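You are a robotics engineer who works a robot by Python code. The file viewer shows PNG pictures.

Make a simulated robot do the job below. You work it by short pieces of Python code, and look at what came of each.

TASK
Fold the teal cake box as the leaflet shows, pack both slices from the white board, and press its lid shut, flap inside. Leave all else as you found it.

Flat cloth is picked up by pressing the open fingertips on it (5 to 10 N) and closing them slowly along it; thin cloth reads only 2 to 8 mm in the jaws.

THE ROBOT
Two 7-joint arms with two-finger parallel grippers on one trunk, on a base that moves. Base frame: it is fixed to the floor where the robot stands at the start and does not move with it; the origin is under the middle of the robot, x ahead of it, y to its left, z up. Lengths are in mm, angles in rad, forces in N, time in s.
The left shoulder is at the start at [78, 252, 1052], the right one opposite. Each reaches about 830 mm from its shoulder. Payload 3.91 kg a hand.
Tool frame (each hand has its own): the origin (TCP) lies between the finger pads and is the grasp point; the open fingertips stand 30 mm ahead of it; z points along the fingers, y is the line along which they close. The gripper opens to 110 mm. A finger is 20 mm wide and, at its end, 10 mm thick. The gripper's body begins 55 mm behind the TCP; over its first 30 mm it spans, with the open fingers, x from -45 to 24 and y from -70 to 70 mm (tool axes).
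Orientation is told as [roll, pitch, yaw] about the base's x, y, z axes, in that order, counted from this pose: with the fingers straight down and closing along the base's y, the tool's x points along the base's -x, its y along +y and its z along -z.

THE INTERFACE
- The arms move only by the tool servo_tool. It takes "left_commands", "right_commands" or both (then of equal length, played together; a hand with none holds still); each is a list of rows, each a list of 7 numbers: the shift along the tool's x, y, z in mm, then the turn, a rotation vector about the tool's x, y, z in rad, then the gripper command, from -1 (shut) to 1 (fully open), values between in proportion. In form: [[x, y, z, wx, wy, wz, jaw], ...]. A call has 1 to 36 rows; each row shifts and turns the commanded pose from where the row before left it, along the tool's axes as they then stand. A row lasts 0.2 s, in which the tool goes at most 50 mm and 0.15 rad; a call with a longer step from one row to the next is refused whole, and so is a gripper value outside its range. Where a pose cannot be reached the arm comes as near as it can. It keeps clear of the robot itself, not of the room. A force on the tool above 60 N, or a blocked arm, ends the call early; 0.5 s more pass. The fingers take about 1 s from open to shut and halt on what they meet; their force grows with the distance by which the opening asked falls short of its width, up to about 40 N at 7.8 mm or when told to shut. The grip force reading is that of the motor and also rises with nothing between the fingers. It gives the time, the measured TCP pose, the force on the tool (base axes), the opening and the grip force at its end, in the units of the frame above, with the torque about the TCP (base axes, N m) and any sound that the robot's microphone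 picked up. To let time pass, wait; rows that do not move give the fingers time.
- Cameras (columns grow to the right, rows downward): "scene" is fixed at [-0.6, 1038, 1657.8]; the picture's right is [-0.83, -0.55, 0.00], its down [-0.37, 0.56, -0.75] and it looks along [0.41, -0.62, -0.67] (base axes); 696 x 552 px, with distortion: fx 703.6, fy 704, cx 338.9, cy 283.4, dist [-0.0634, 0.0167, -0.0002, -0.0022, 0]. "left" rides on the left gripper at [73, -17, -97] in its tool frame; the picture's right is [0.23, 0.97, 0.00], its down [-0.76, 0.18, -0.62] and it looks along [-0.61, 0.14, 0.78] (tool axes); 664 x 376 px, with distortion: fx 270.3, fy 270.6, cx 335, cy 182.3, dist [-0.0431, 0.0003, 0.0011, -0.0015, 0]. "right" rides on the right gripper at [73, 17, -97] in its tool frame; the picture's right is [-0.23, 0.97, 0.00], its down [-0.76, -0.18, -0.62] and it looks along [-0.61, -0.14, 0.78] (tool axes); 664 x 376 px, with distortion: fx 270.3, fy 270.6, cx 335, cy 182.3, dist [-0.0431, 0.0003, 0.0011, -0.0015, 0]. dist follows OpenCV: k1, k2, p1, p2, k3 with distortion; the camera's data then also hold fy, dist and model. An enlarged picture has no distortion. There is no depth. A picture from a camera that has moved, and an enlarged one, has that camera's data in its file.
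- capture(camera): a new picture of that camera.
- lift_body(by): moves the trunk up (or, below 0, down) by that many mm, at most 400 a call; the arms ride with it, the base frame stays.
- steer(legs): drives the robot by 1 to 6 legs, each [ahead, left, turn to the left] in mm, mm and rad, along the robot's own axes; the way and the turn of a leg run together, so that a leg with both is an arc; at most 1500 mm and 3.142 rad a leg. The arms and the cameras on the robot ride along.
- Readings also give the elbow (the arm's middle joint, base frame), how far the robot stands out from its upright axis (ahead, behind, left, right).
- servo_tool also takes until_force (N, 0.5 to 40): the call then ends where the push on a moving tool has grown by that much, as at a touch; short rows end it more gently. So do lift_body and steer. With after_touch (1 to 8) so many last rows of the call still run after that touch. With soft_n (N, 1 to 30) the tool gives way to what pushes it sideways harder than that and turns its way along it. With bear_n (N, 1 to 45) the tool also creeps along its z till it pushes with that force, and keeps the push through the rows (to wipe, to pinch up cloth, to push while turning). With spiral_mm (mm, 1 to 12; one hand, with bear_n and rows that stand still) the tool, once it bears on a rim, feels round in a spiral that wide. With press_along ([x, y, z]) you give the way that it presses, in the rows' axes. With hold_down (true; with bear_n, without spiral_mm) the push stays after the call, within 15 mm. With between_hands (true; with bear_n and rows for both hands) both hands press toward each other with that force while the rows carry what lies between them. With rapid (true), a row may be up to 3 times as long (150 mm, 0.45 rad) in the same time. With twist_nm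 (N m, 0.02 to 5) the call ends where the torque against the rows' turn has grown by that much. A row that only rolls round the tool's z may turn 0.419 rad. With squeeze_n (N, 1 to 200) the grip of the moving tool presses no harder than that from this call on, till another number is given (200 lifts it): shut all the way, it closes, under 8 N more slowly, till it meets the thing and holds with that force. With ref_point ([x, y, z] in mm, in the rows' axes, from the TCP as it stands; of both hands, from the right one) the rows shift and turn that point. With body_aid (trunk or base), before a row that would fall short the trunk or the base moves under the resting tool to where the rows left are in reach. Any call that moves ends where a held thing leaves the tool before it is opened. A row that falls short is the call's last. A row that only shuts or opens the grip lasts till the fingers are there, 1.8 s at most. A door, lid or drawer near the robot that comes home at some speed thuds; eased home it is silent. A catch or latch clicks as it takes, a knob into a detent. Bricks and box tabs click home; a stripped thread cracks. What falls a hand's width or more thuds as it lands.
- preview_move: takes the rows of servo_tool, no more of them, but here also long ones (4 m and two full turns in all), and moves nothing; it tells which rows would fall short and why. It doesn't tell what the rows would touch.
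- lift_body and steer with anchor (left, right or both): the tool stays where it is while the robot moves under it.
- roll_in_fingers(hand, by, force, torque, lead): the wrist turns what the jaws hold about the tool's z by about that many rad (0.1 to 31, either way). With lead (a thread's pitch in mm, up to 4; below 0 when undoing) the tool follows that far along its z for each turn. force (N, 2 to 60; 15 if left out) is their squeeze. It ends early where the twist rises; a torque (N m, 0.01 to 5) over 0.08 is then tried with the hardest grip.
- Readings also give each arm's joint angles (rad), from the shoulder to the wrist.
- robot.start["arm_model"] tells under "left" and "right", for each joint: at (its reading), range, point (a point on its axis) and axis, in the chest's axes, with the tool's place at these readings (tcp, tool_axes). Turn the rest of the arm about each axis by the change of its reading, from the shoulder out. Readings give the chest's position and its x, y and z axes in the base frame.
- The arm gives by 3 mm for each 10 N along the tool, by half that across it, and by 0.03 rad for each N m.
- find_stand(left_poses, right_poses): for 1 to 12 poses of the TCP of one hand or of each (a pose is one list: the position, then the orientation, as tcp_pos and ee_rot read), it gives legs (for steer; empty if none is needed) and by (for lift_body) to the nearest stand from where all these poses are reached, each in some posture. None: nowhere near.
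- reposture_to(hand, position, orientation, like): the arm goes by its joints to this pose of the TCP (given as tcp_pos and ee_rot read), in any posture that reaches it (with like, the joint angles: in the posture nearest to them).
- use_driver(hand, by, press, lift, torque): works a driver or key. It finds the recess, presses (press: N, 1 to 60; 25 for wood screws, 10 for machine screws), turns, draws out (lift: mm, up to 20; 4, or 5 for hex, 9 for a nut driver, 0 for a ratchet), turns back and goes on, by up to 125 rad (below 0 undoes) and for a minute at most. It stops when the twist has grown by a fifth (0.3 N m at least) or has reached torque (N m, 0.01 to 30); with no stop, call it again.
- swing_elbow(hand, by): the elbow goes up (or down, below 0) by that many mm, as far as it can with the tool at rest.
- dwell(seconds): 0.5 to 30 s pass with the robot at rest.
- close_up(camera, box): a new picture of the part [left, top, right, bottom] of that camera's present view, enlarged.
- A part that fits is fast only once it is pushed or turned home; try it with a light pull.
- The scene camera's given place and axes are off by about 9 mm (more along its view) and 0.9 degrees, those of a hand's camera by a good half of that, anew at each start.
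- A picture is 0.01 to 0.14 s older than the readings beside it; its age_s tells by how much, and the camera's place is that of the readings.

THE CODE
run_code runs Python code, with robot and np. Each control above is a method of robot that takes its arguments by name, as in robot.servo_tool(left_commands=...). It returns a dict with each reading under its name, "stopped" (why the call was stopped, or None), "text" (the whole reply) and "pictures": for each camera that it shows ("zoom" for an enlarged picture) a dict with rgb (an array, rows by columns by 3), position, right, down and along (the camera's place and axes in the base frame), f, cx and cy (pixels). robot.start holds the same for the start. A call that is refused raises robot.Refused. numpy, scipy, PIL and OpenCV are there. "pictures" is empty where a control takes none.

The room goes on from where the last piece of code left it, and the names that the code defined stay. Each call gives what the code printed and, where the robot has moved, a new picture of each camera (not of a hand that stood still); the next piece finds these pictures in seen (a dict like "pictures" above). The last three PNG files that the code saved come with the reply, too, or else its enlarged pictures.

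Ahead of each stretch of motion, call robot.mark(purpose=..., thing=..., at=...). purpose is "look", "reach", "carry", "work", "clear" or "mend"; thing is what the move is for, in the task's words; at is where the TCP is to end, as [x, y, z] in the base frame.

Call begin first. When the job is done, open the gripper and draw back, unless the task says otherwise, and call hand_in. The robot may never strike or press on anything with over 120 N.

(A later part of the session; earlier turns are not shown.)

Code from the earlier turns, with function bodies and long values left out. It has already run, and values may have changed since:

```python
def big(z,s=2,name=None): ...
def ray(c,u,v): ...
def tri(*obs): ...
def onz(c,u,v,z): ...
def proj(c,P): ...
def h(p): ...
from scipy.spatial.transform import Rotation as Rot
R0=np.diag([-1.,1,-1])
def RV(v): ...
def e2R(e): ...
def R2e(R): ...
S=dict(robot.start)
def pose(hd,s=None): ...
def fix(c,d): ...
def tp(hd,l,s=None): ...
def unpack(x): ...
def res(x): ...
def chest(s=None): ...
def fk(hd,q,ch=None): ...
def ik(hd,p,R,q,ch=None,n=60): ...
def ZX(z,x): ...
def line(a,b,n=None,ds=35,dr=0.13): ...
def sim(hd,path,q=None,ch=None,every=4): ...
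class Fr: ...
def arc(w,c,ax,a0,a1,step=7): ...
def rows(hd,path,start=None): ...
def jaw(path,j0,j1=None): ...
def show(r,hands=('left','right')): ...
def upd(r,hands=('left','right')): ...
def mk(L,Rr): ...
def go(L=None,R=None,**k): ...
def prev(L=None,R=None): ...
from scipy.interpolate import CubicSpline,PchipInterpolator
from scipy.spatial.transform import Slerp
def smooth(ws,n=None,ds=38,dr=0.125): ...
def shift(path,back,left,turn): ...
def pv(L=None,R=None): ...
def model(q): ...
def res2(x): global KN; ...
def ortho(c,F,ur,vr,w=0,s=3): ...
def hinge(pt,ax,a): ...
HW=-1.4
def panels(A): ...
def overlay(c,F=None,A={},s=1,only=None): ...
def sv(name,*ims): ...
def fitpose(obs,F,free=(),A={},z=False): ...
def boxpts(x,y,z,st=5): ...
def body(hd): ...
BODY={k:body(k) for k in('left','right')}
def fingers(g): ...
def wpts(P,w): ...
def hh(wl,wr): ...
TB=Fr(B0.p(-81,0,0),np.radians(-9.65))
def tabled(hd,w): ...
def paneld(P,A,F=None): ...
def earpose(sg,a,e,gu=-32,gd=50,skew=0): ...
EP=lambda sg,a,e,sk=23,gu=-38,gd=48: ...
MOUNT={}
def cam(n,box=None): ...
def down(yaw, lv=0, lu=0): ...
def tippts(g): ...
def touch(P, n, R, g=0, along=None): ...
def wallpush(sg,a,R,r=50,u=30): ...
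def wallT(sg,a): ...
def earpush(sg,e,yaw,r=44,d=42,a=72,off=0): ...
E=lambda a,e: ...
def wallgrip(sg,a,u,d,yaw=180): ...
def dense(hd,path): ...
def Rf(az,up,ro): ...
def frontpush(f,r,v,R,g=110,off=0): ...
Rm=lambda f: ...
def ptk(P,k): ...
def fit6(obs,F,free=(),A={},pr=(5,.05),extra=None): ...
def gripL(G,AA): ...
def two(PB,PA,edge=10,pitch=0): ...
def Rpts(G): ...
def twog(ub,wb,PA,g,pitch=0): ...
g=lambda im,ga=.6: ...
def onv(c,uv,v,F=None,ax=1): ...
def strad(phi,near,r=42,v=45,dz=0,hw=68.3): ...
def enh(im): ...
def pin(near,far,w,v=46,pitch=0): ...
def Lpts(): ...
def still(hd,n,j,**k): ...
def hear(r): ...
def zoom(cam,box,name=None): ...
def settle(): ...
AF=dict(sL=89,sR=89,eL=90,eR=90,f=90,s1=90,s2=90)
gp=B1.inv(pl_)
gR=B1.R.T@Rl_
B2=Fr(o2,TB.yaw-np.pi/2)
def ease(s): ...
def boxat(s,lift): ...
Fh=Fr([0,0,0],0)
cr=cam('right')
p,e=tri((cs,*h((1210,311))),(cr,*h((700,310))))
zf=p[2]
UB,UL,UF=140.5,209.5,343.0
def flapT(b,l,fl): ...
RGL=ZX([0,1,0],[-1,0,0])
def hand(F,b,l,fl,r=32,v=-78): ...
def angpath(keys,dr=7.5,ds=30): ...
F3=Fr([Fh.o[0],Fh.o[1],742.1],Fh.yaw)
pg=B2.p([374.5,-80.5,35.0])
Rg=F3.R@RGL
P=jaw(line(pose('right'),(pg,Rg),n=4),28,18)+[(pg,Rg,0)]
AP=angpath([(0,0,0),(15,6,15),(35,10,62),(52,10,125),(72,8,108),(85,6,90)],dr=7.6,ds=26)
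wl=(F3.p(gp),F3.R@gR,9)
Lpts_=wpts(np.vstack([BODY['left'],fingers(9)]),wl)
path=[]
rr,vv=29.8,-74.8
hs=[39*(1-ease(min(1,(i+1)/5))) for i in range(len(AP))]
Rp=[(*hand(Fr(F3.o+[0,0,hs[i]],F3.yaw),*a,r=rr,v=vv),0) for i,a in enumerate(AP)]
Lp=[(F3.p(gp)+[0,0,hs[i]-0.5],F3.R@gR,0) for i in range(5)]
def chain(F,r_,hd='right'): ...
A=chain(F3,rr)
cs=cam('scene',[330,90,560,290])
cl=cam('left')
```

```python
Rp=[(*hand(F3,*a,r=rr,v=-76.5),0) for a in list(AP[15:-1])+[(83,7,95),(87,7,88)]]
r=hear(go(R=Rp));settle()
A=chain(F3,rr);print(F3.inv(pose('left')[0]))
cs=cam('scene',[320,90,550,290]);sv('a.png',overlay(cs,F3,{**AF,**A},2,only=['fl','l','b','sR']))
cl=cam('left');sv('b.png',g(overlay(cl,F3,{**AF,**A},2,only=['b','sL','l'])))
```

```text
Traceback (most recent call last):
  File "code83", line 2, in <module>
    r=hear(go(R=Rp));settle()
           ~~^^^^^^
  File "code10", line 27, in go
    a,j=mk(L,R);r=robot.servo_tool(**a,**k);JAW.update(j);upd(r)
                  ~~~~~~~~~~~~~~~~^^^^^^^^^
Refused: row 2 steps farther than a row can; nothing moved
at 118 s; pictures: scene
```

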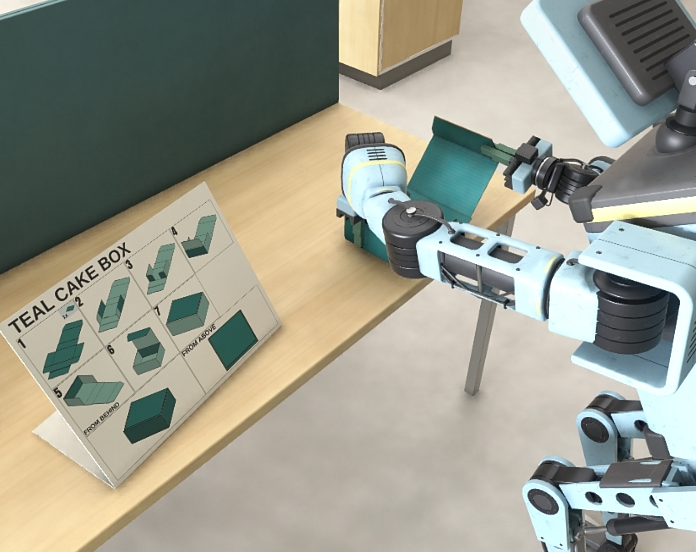

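```python
def angpath(keys,dr=7.6,ds=26,r=30):
    K=np.array(keys,float);f=lambda a:hand(B2,*a,r=r)[0]
    cost=lambda a,b:max(abs((b-a).sum())/dr,np.linalg.norm(f(b)-f(a))/ds,1e-4)
    t=np.r_[0,np.cumsum([cost(K[i],K[i+1]) for i in range(len(K)-1)])]
    Q=PchipInterpolator(t,K)(np.linspace(0,t[-1],300));s=np.r_[0,np.cumsum([cost(Q[i],Q[i+1]) for i in range(299)])]
    n=int(np.ceil(s[-1]));ss=np.linspace(0,s[-1],n+1)[1:]
    return np.stack([np.interp(ss,s,Q[:,k]) for k in range(3)],1)
AP2=angpath([(36.3,10,66.7),(52,10,125),(72,8,108),(87,7,90)]);print(AP2.round().tolist())
Rp=[(*hand(F3,*a,r=rr,v=-76.5),0) for a in AP2]
r=hear(go(R=Rp));settle()
A=chain(F3,rr);print(F3.inv(pose('left')[0]))
cs=cam('scene',[320,90,550,290]);sv('a.png',overlay(cs,F3,{**AF,**A},2,only=['fl','l','b','sR']))
cl=cam('left');sv('b.png',g(overlay(cl,F3,{**AF,**A},2,only=['b','sL','l'])))
```

```text
[[36.0, 10.0, 74.0], [36.0, 10.0, 81.0], [37.0, 10.0, 88.0], [37.0, 10.0, 95.0], [38.0, 10.0, 101.0], [39.0, 10.0, 108.0], [40.0, 10.0, 114.0], [42.0, 10.0, 119.0], [45.0, 10.0, 123.0], [50.0, 10.0, 125.0], [58.0, 10.0, 122.0], [65.0, 9.0, 115.0], [73.0, 8.0, 107.0], [80.0, 7.0, 99.0], [87.0, 7.0, 90.0]]
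t 121.0 stopped None {"right joints allow a turn about the tool's z of": [3.142, -4.014]}
  left [583.1, 37.7, 782.7] box [144.7  58.3  40.6] F [0.3, 0.6, -0.3] T [-0.09, -0.02, 0.18] w 9.2 18.8 q [1.96, 0.12, -1.45, 0.83, -1.78, 1.52, -2.44] el [362.9, 250.4, 993.9]
  right [440.0, -45.5, 940.1] box [ 10. -38. 198.] F [-1.3, 0.2, -0.3] T [0.01, 0.19, -0.16] w 2.5 20.8 q [1.46, 0.26, -1.31, 2.09, -0.6, -1.64, -0.42] el [199.2, -302.5, 847.0]
  err right [-1.6 -2.5 -0.6] 0.002
chain {'b': 81.4, 'l': 14.7, 'fl': 88.1} D 201.0 tcp [107.  -75.3 197.4] F [ 0.  -1.3 -0.3] T [-0.189, -0.023, -0.16] M b,l,fl [-0.028, -0.032, -0.032]
[ 1.8 49.  42.3]
at 121 s; pictures: scene, right, a.png, b.png
```

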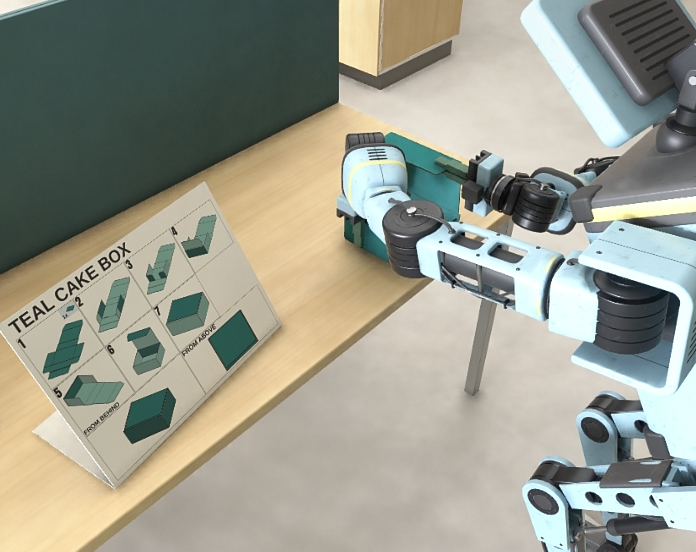

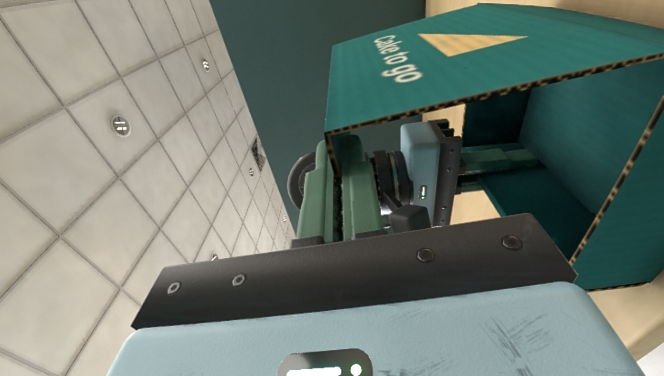

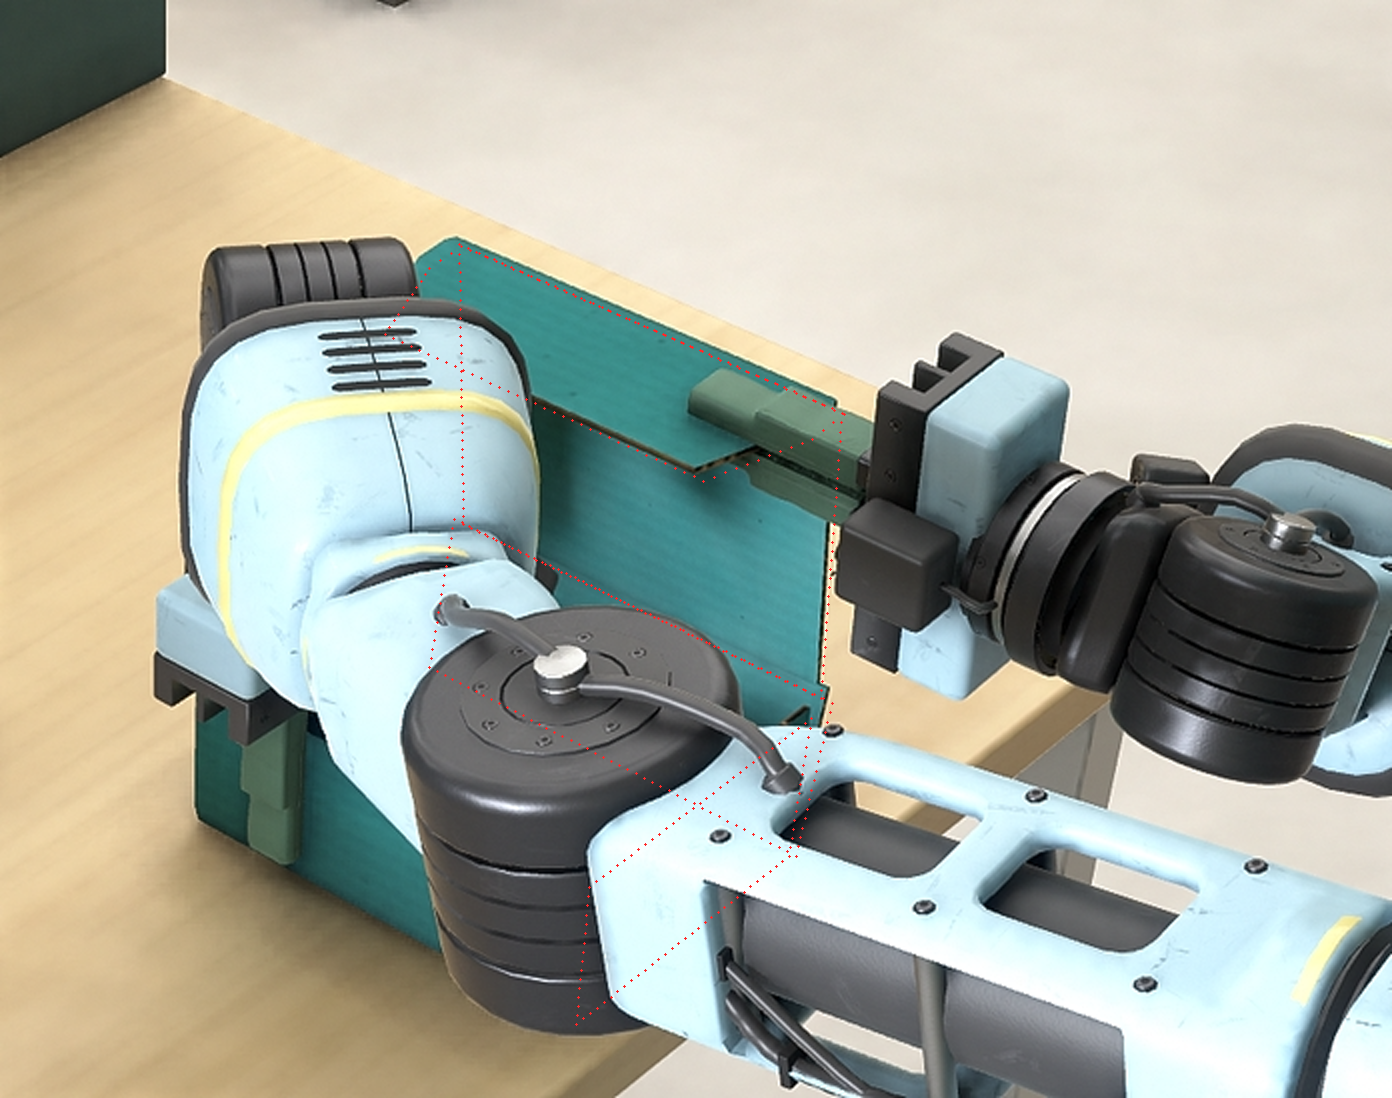

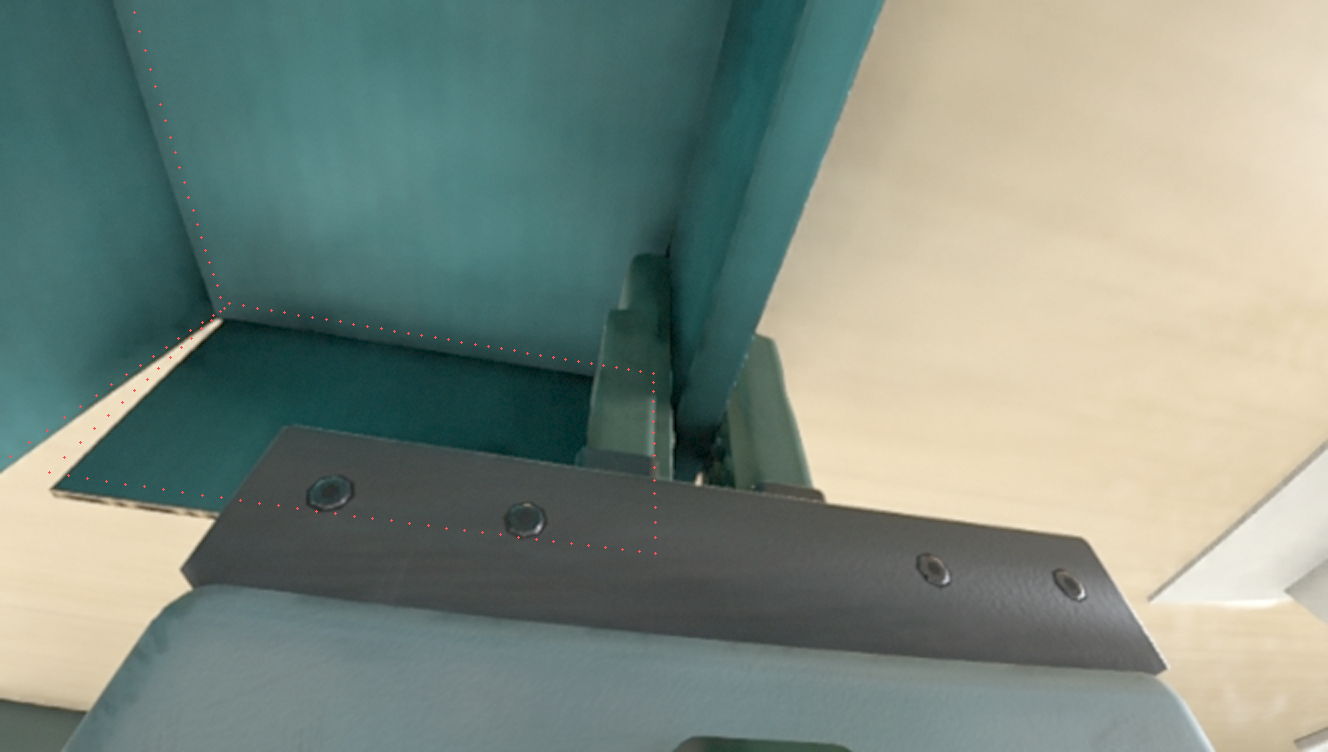

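```python
AP3=angpath([(87,7,90),(66,8,86),(45,7,80)]);
Rp=[(*hand(F3,*a,r=rr,v=-76),0) for a in AP3]
wR=Rp[-1]
Rp+=[(wR[0],wR[1],34)]+[(wR[0]-F3.R[:,1]*d,wR[1],34) for d in(15,40,62)]
robot.mark(purpose='clear',thing='lid of the teal cake box, left open for packing',at=[float(x) for x in Rp[-1][0]])
r=hear(go(R=Rp));settle()
cs=cam('scene',[330,90,560,290]);sv('a.png',overlay(cs,F3,{**AF,'b':45,'l':7,'fl':80},2,only=['fl','l','b']))
cr=cam('right');sv('b.png',g(overlay(cr,F3,{**AF,'b':45,'l':7,'fl':80},2,only=['fl','l','b'])))
def vcam(hd,p,R):
    c=dict(cr);c['position']=p+R@MOUNT[hd][0];C=R@MOUNT[hd][1];c['right'],c['down'],c['along']=C.T;return c
c0=vcam('left',np.array([438.5,40.5,783.3]),RV([0,0,np.radians(84.7)])@R0)
for px in[(1100,440),(1003,522),(1232,470),(1328,400)]: print(TB.inv(onz(c0,*h(px),0)))
```

```text
t 123.9 stopped None {"right joints allow a turn about the tool's z of": [3.142, -4.538]}
  left [583.0, 37.8, 782.7] box [144.6  58.4  40.6] F [-0.5, 0.8, 0.6] T [-0.12, -0.04, -0.03] w 9.2 19.5 q [1.96, 0.12, -1.45, 0.83, -1.78, 1.52, -2.45] el [361.7, 252.7, 995.2]
  right [356.5, -175.1, 916.4] box [ -60.9 -174.9  174.3] F [0.1, -0.6, 0.2] T [-0.03, 0.0, -0.02] w 34.4 0.1 q [0.99, 0.66, -1.0, 2.5, -0.7, -1.4, 0.4] el [51.8, -404.6, 805.4]
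  err right [ 0.6  1.7 -0.4] 0.007
[-1240.5   550.   -738.5]
[-1226.9   895.6  -738.5]
[-1697.1   532.9  -738.5]
[-1711.4   269.4  -738.5]
at 124 s; pictures: scene, right, a.png, b.png
```

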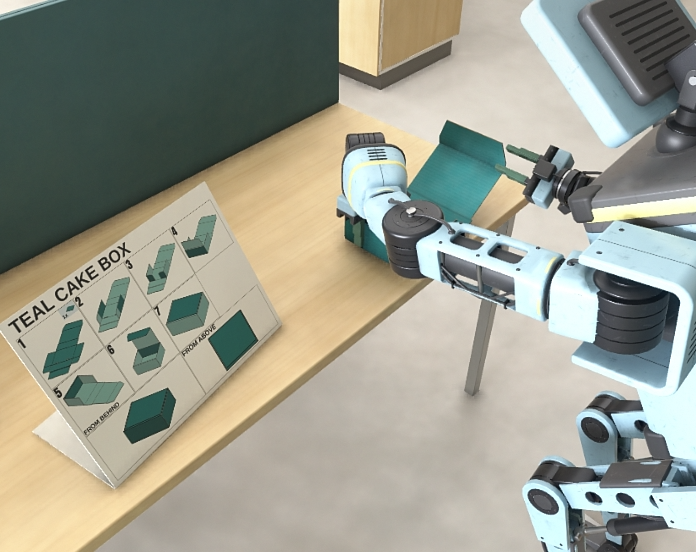

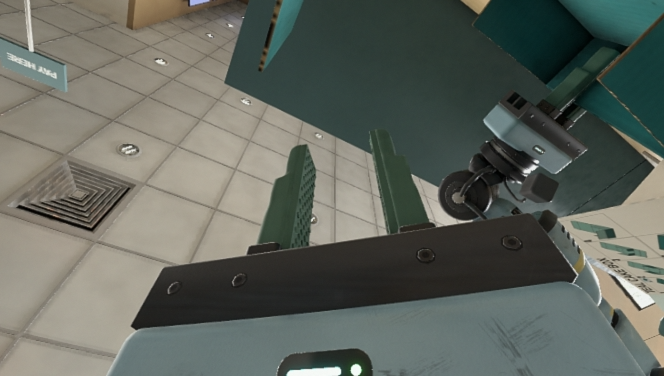

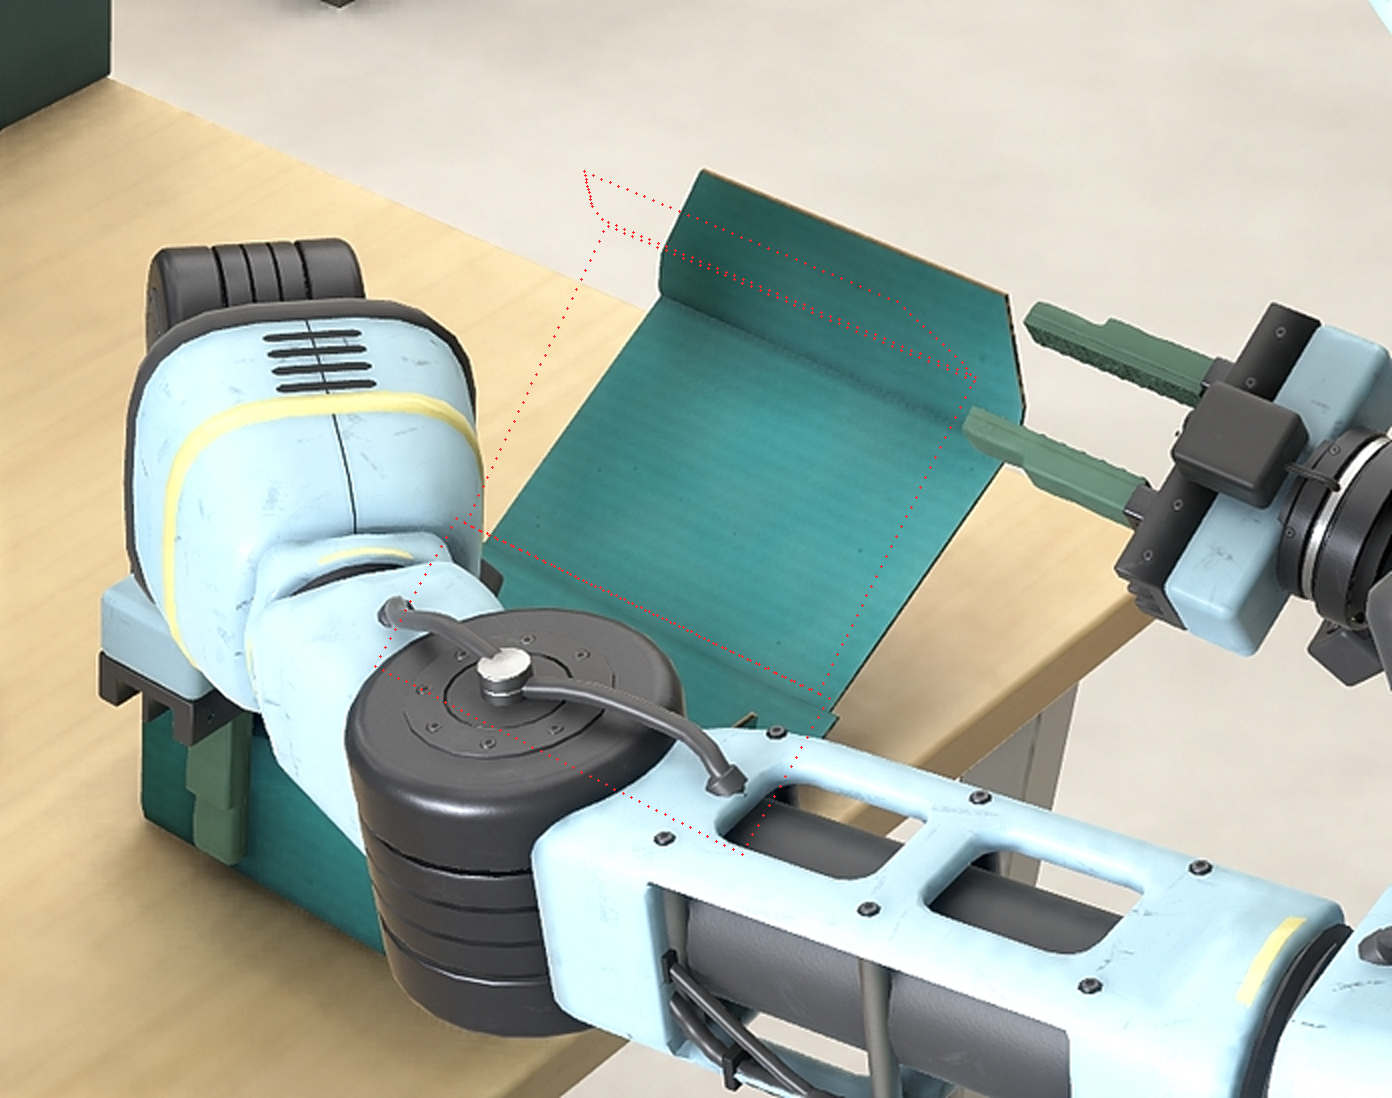

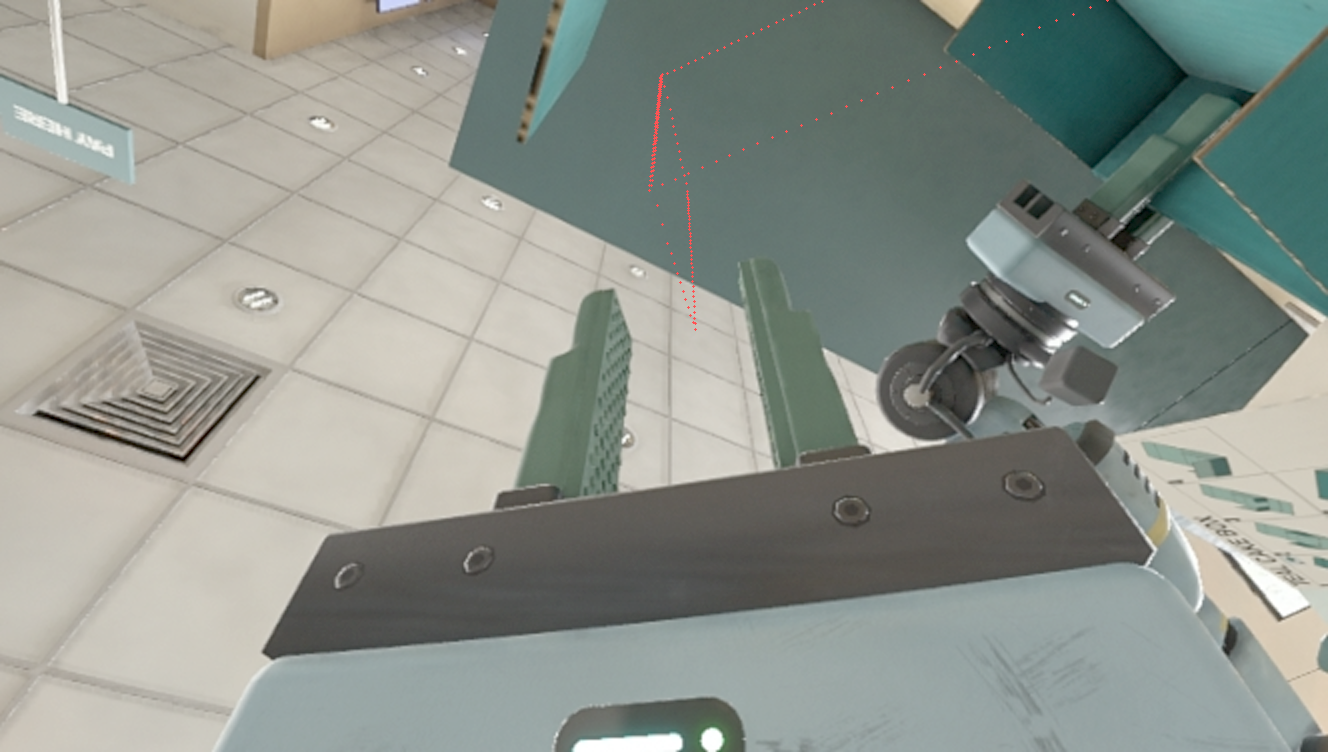

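```python
obs=[(cs,('fl',2),h((702,171))),(cs,('fl',3),h((1004,296))),(cs,('b',2),h((835,717))),(cr,('fl',3),h((528,141))),(cr,('sL',2),h((950,50))),(cr,('sR',2),h((1196,157))),(cs,('sR',2),h((752,712)))]
G3,A3=fitpose(obs,F3,free=('b','l','fl'),A={**AF,'b':36,'l':2,'fl':58});print(F3.inv(G3.o),np.degrees(G3.yaw-F3.yaw))
def TD(yaw,tilt=0): # table axes: yaw to the left, fingers tilted forward by tilt
    return TB.R@RV([0,0,np.radians(yaw)])@RV([0,-np.radians(tilt),0])@R0
pl_,Rl_=pose('left');pr_,Rr_=pose('right')
print(TB.inv(pl_),TB.inv(pr_))
wlT=(TB.p([15,190,235]),TD(35,28));wrT=(TB.p([20,-215,235]),TD(15,28))
Lp=[(pl_,Rl_,30)]+jaw(smooth([(pl_,Rl_),(pl_+[0,0,72],Rl_),wlT]),30,80)
Rp=[(pr_,Rr_,34)]+jaw(smooth([(pr_,Rr_),(TB.p([-25,-185,225]),Rot.from_matrix([Rr_,wrT[1]]).mean().as_matrix()),wrT]),34,80)
print(len(Lp),len(Rp))
for b in Rp: print(round(min(paneld(wpts(np.vstack([BODY['right'],fingers(b[2])]),b),A3,G3).values())),end=' ')
print();sim('left',Lp);sim('right',Rp);print(pv(Lp,Rp))
c0=vcam('left',*wlT)
print(proj(c0,[TB.p([294,854,10]),TB.p([150,1000,10]),TB.p([0,1200,0]),TB.p([-200,1000,-738]),TB.p([-500,1000,-738]),TB.p([46,756,0])]))
```

```text
fit [539.   46.1 742.1] -100.52 deg {'sL': 89.0, 'sR': 89.0, 'eL': 90.0, 'eR': 90.0, 'f': 90.0, 's1': 90.0, 's2': 90.0, 'b': 27.7, 'l': 4.3, 'fl': 61.4} res [-1.8  1.2 -1.9  1.6  1.  -0.3 -3.2  1.4 -3.1  0.1  1.2 -0.4 -1.2  2.1
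  0. ]
[0.6 4.2 0. ] -0.6673041326005029
[157.9  66.3  43.2] [ -29.9 -180.2  176.5]
10 12
43 46 49 52 54 54 52 49 45 41 39 38 
0 [583.  37. 782.] q 1.96 0.13 -1.45 0.85 -1.78 1.52 -2.44 el [364. 254. 993.] wr [582.  36. 972.] 
4 [573.  50. 899.] q 2.12 0.26 -1.41 1.16 -1.79 1.66 -2.10 el [ 372.  295. 1049.] wr [ 547.   44. 1087.] 
8 [492. 147. 967.] q 2.22 0.61 -1.40 1.86 -1.87 1.85 -1.46 el [ 350.  411. 1078.] wr [ 421.  117. 1140.] 
9 [463. 183. 974.] q 2.23 0.72 -1.39 2.04 -1.88 1.91 -1.31 el [ 335.  443. 1080.] wr [ 383.  144. 1141.] 
0 [ 357. -175.  915.] q 0.99 0.66 -1.00 2.50 -0.70 -1.40 0.39 el [  50. -405.  803.] wr [ 170. -143.  915.] 
1 [ 357. -175.  927.] q 1.03 0.58 -0.94 2.50 -0.56 -1.49 0.33 el [  70. -387.  797.] wr [ 181. -136.  939.] ERR 12 0.01
2 [ 357. -176.  938.] q 1.05 0.48 -0.84 2.50 -0.43 -1.60 0.23 el [  89. -361.  789.] wr [ 193. -132.  969.] ERR 19 0.02
3 [ 358. -177.  948.] q 1.06 0.35 -0.71 2.50 -0.32 -1.72 0.11 el [ 106. -325.  779.] wr [ 201. -132. 1001.] ERR 22 0.02
4 [ 359. -178.  956.] q 1.07 0.21 -0.58 2.50 -0.24 -1.85 -0.01 el [ 122. -286.  775.] wr [ 207. -137. 1031.] ERR 19 0.02
5 [ 360. -180.  962.] q 1.09 0.10 -0.48 2.50 -0.20 -1.98 -0.09 el [ 137. -255.  776.] wr [ 210. -145. 1056.] ERR 12 0.02
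7 [ 366. -186.  968.] q 1.00 -0.33 -0.21 2.45 -0.42 -1.97 -0.53 el [ 129. -117.  779.] wr [ 224. -161. 1070.] ERR 15 0.05
8 [ 372. -192.  970.] q 1.03 -0.33 -0.15 2.39 -0.38 -1.97 -0.49 el [ 135. -120.  783.] wr [ 244. -171. 1067.] ERR 30 0.10
9 [ 381. -199.  972.] q 1.06 -0.33 -0.09 2.32 -0.34 -1.97 -0.45 el [ 144. -123.  788.] wr [ 267. -182. 1065.] ERR 44 0.15
10 [ 390. -208.  973.] q 1.10 -0.33 -0.03 2.23 -0.30 -1.97 -0.42 el [ 156. -127.  795.] wr [ 292. -196. 1063.] ERR 57 0.20
11 [ 400. -218.  973.] q 1.16 -0.33 0.04 2.12 -0.27 -1.97 -0.40 el [ 170. -131.  806.] wr [ 321. -211. 1063.] ERR 70 0.23
right hand would fall short: row 2, 3, 4, 5, 6, 7, 8, 9 (row 2: joint 4 at its end (1 is at the shoulder); short by 8.0 mm and 0.07 rad; another postu
[[425.1 213.1]
 [490.6 220.3]
 [557.4 228.1]
 [565.1   1.3]
 [677.  -50.9]
 [507.  180.9]]
at 124 s; pictures: scene
```

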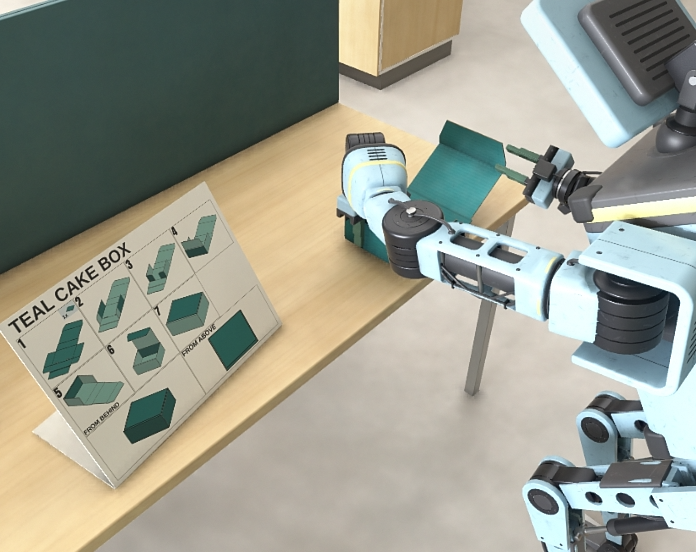

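```python
for yw,tl in[(45,35),(55,38),(60,42)]:
    wlT=(TB.p([-10,230,255]),TD(yw,tl));c0=vcam('left',*wlT);print(yw,tl,TB.inv(c0['position']))
    print(proj(c0,[TB.p([294,854,10]),TB.p([150,1000,10]),TB.p([0,1200,0]),TB.p([-200,1200,-738]),TB.p([-600,1200,-738]),TB.p([46,756,0])]).round().tolist())
    Lp=[(pl_,Rl_,30)]+jaw(smooth([(pl_,Rl_),(pl_+[0,0,72],Rl_),wlT]),30,80);sim('left',Lp,every=20);print(pv(Lp))
for b in Lp: print(F3.inv(b[0]).round(),round(min(paneld(wpts(np.vstack([BODY['left'],fingers(b[2])]),b),A3,F3).values())))
```

```text
45 35 [-79.4 137.  293.5]
[[376.0, 176.0], [435.0, 188.0], [493.0, 200.0], [536.0, 23.0], [667.0, -13.0], [453.0, 151.0]]
0 [583.  37. 782.] q 1.96 0.13 -1.45 0.85 -1.78 1.52 -2.44 el [364. 254. 993.] wr [582.  36. 972.] 
11 [445. 226. 994.] q 2.37 0.79 -1.50 2.15 -1.86 1.98 -1.13 el [ 318.  467. 1110.] wr [ 356.  163. 1149.] 
every row is in reach
55 38 [-63.3 124.8 287.4]
[[340.0, 161.0], [395.0, 175.0], [445.0, 189.0], [499.0, 25.0], [613.0, 7.0], [416.0, 141.0]]
0 [583.  37. 782.] q 1.96 0.13 -1.45 0.85 -1.78 1.52 -2.44 el [364. 254. 993.] wr [582.  36. 972.] 
12 [445. 226. 994.] q 2.47 0.73 -1.65 2.10 -1.81 2.00 -0.94 el [ 322.  449. 1135.] wr [ 363.  143. 1143.] 
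every row is in reach
60 42 [-54.9 118.9 279.2]
[[324.0, 142.0], [379.0, 158.0], [426.0, 172.0], [487.0, 9.0], [599.0, -0.0], [401.0, 126.0]]
0 [583.  37. 782.] q 1.96 0.13 -1.45 0.85 -1.78 1.52 -2.44 el [364. 254. 993.] wr [582.  36. 972.] 
13 [445. 226. 994.] q 2.57 0.67 -1.79 2.08 -1.77 1.99 -0.82 el [ 321.  433. 1160.] wr [ 364.  128. 1135.] 
every row is in reach
[ 2. 49. 40.] 10
[ 2. 49. 79.] 13
[  2.  49. 110.] 20
[  1.  48. 131.] 38
[ -3.  43. 151.] 53
[-11.  36. 169.] 69
[-21.  25. 187.] 84
[-34.  12. 203.] 99
[-49.  -4. 217.] 114
[-67. -22. 228.] 131
[-87. -43. 238.] 149
[-110.  -66.  245.] 169
[-134.  -92.  250.] 190
[-161. -119.  251.] 194
at 124 s; pictures: scene
```

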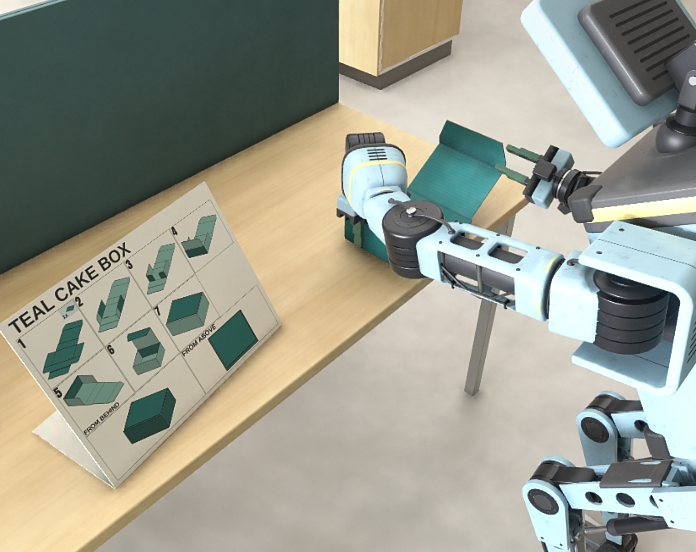

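```python
wlT=(TB.p([-30,340,255]),TD(50,34))
Lp=[(pl_,Rl_,30)]+jaw(smooth([(pl_,Rl_),(pl_+[0,0,72],Rl_),wlT]),30,100);sim('left',Lp,every=20)
robot.mark(purpose='clear',thing='teal cake box, on the way to the white board',at=[float(x) for x in Lp[-1][0]])
r=hear(go(L=Lp));settle()
cl=cam('left');sv('b.png',g(big(cl,2))[::-1,::-1].copy())
cs=cam('scene',[320,110,530,290]);sv('a.png',overlay(cs,F3,A3,2))
```

```text
0 [583.  37. 782.] q 1.96 0.13 -1.45 0.85 -1.78 1.52 -2.44 el [364. 254. 993.] wr [582.  36. 972.] 
12 [444. 338. 993.] q 2.27 1.12 -1.38 2.21 -1.92 1.98 -1.33 el [ 252.  548. 1080.] wr [ 363.  269. 1151.] 
Traceback (most recent call last):
  File "code88", line 4, in <module>
    r=hear(go(L=Lp));settle()
           ~~^^^^^^
  File "code10", line 27, in go
    a,j=mk(L,R);r=robot.servo_tool(**a,**k);JAW.update(j);upd(r)
                  ~~~~~~~~~~~~~~~~^^^^^^^^^
Refused: row 12 steps farther than a row can; nothing moved
at 124 s; pictures: scene
```

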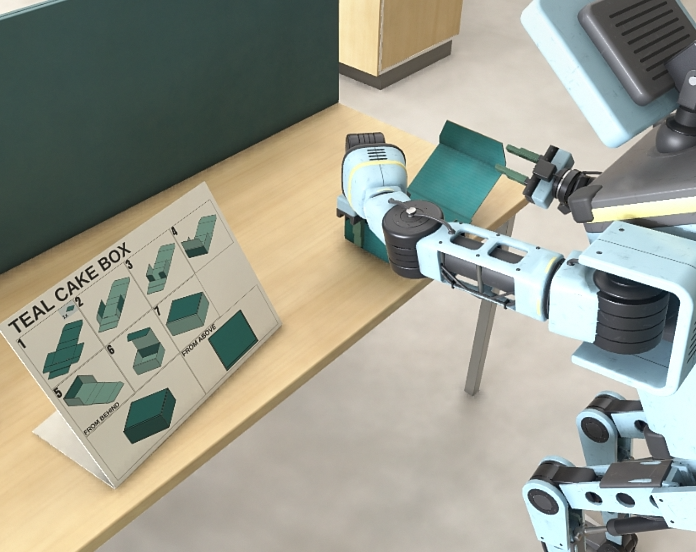

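```python
def flow(ws,n=None,ds=42,dr=0.13):
    # smooth path through ws, rows evenly spaced; a third item (gap) is interpolated too
    P=np.array([w[0] for w in ws]);Rs=Rot.from_matrix([w[1] for w in ws])
    c_=[max(np.linalg.norm(P[i+1]-P[i])/ds,(Rs[i].inv()*Rs[i+1]).magnitude()/dr,1e-3) for i in range(len(ws)-1)]
    t=np.r_[0,np.cumsum(c_)];tt=np.linspace(0,t[-1],400);tt[-1]=t[-1];f=PchipInterpolator(t,P);s=Slerp(t,Rs);Q=f(tt);RR=s(tt)
    d=np.maximum(np.linalg.norm(np.diff(Q,axis=0),axis=1)/ds,(RR[:-1].inv()*RR[1:]).magnitude()/dr);a=np.r_[0,np.cumsum(d+1e-9)]
    n=max(n or 0,int(np.ceil(a[-1])));ti=np.clip(np.interp(np.linspace(0,a[-1],n+1)[1:],a,tt),0,t[-1])
    G=[w[2] for w in ws] if all(len(w)>2 for w in ws) else None
    return [(f(x),s(x).as_matrix())+((float(np.interp(x,t,G)),) if G else ()) for x in ti]
Lp=[(pl_,Rl_,30)]+flow([(pl_,Rl_,30),(pl_+[0,0,72],Rl_,34),(*wlT,100)])
r=hear(go(L=Lp));settle()
cl=cam('left');sv('b.png',g(big(cl,2))[::-1,::-1].copy())
cs=cam('scene',[320,110,530,290]);sv('a.png',overlay(cs,F3,A3,2))
```

```text
t 127.2 stopped None {"left joints allow a turn about the tool's z of": [1.745, -4.189]}
  left [442.0, 337.1, 997.3] box [-24.  343.1 255.2] F [0.9, 0.4, -0.1] T [0.02, 0.01, 0.02] w 100.0 0.0 q [2.51, 1.11, -1.64, 2.21, -1.86, 1.89, -1.29] el [244.4, 551.5, 1109.7]
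  right [355.4, -176.5, 916.1] box [ -61.9 -176.4  174. ] F [-0.3, -1.1, 0.4] T [0.02, 0.02, 0.02] w 34.4 0.0 q [0.99, 0.66, -0.99, 2.5, -0.7, -1.4, 0.4] el [47.4, -404.4, 803.1]
  err left [-1.9 -0.9  3.8] 0.005
at 127 s; pictures: scene, left, b.png, a.png
```

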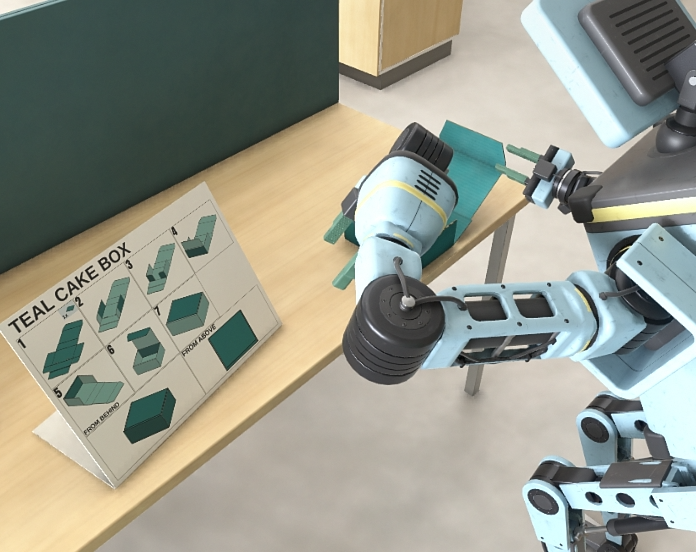

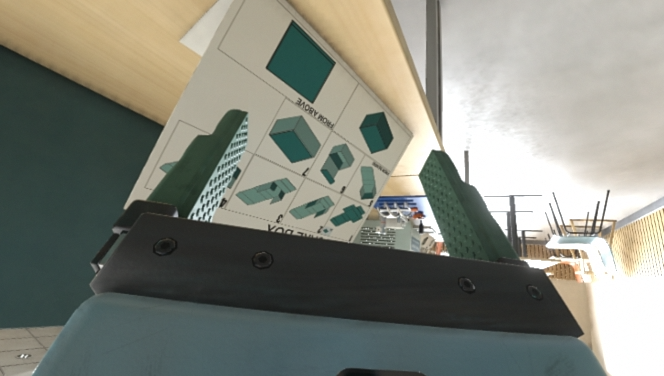

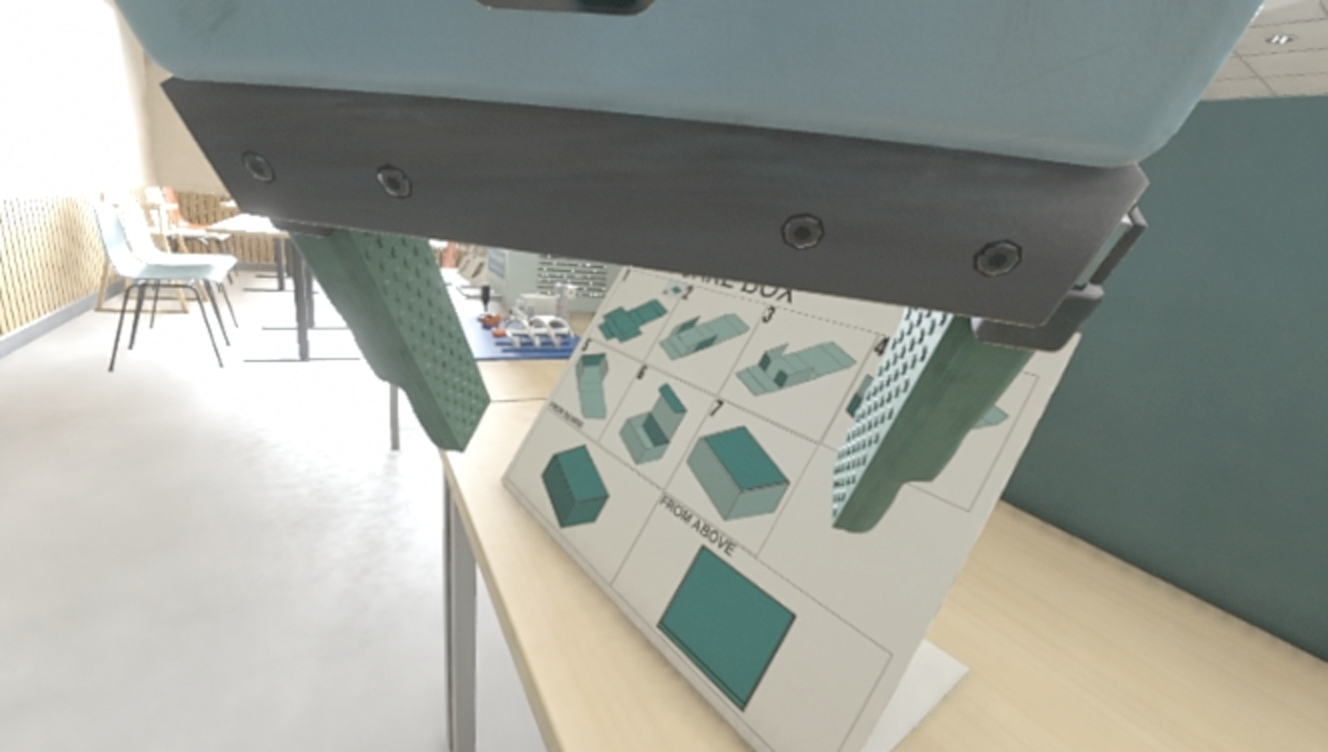

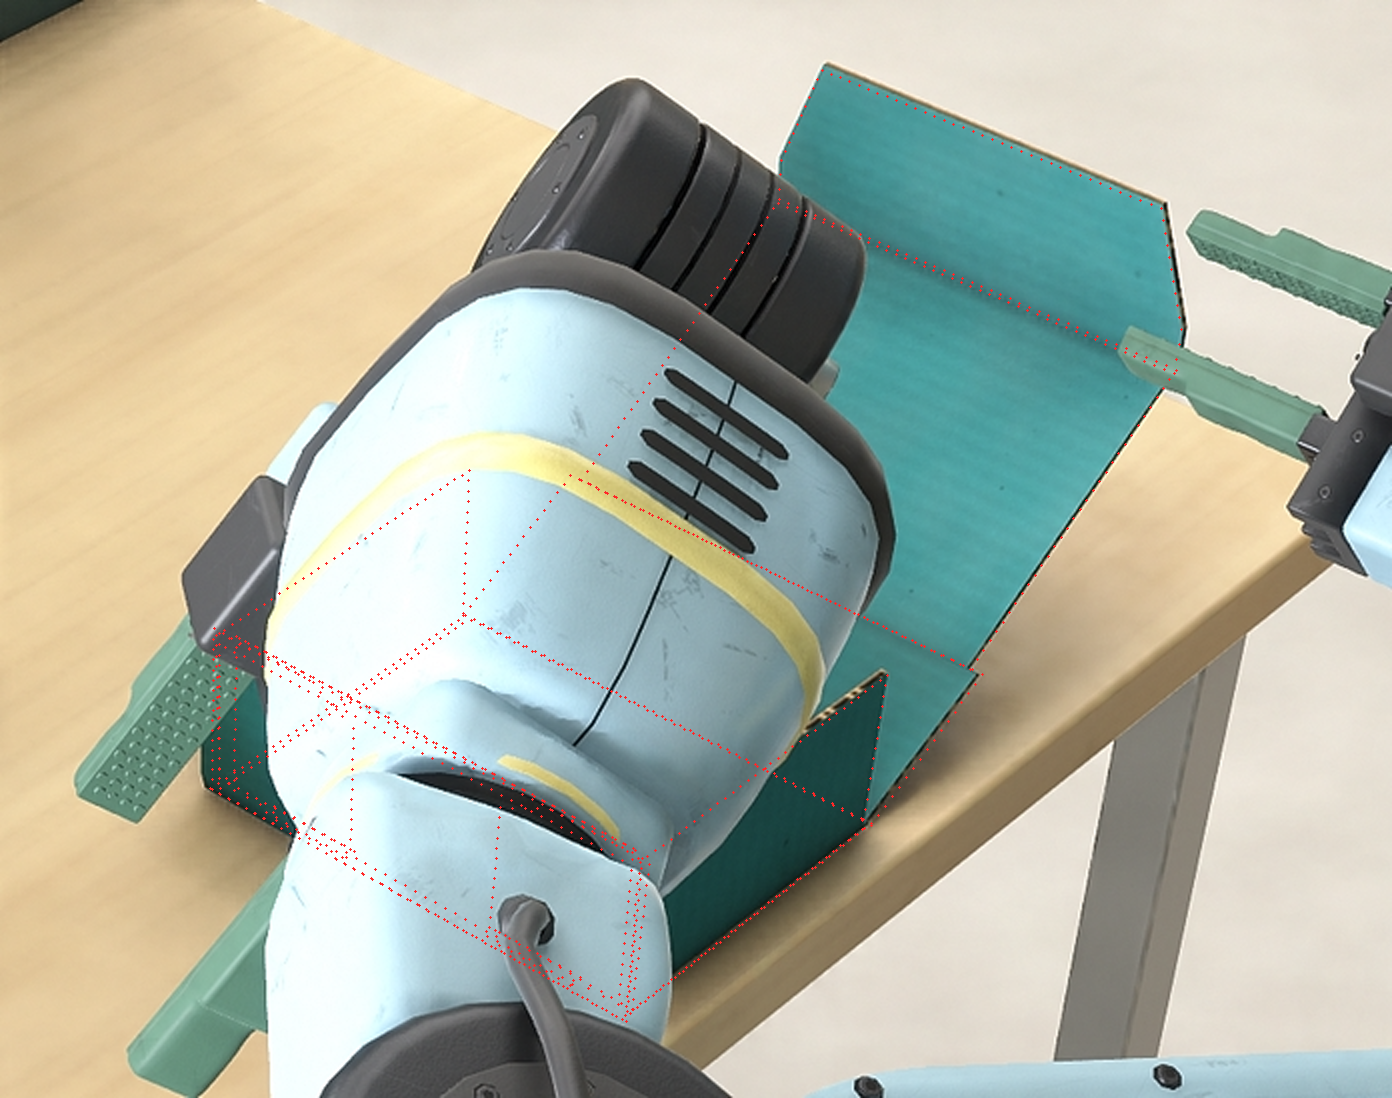

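```python
def hr(p,c): return ((c['rgb'].shape[1]*2-1-p[0]-0.5)/2,(c['rgb'].shape[0]*2-1-p[1]-0.5)/2)
for px in[(492,402),(548,398),(503,482),(478,360),(570,359),(968,670)]: print(px,TB.inv(onz(cl,*hr(px,cl),739)))
z=cam('left',[340,140,450,250]);sv('b.png',g(big(z,2))[::-1,::-1].copy())
st=robot.start['pictures'];sv('a.png',g(big(st['left'],2))[::-1,::-1].copy())
print(S['stands out'],S['robot x, y, heading'],TB.inv([*S['robot x, y, heading'][:2],0]))
```

```text
(492, 402) [  99.7 1006.     0.5]
(548, 398) [ 187.9 1007.2    0.5]
(503, 482) [ 53.6 761.7   0.5]
(478, 360) [ 126.2 1227.4    0.5]
(570, 359) [ 303.9 1215.3    0.5]
(968, 670) [302.4 375.7   0.5]
[534.0, 313.0, 604.0, 513.0] [-80.6, 57.0, -0.162] [-500.   -24.9 -738.5]
at 127 s; pictures: b.png, a.png
```

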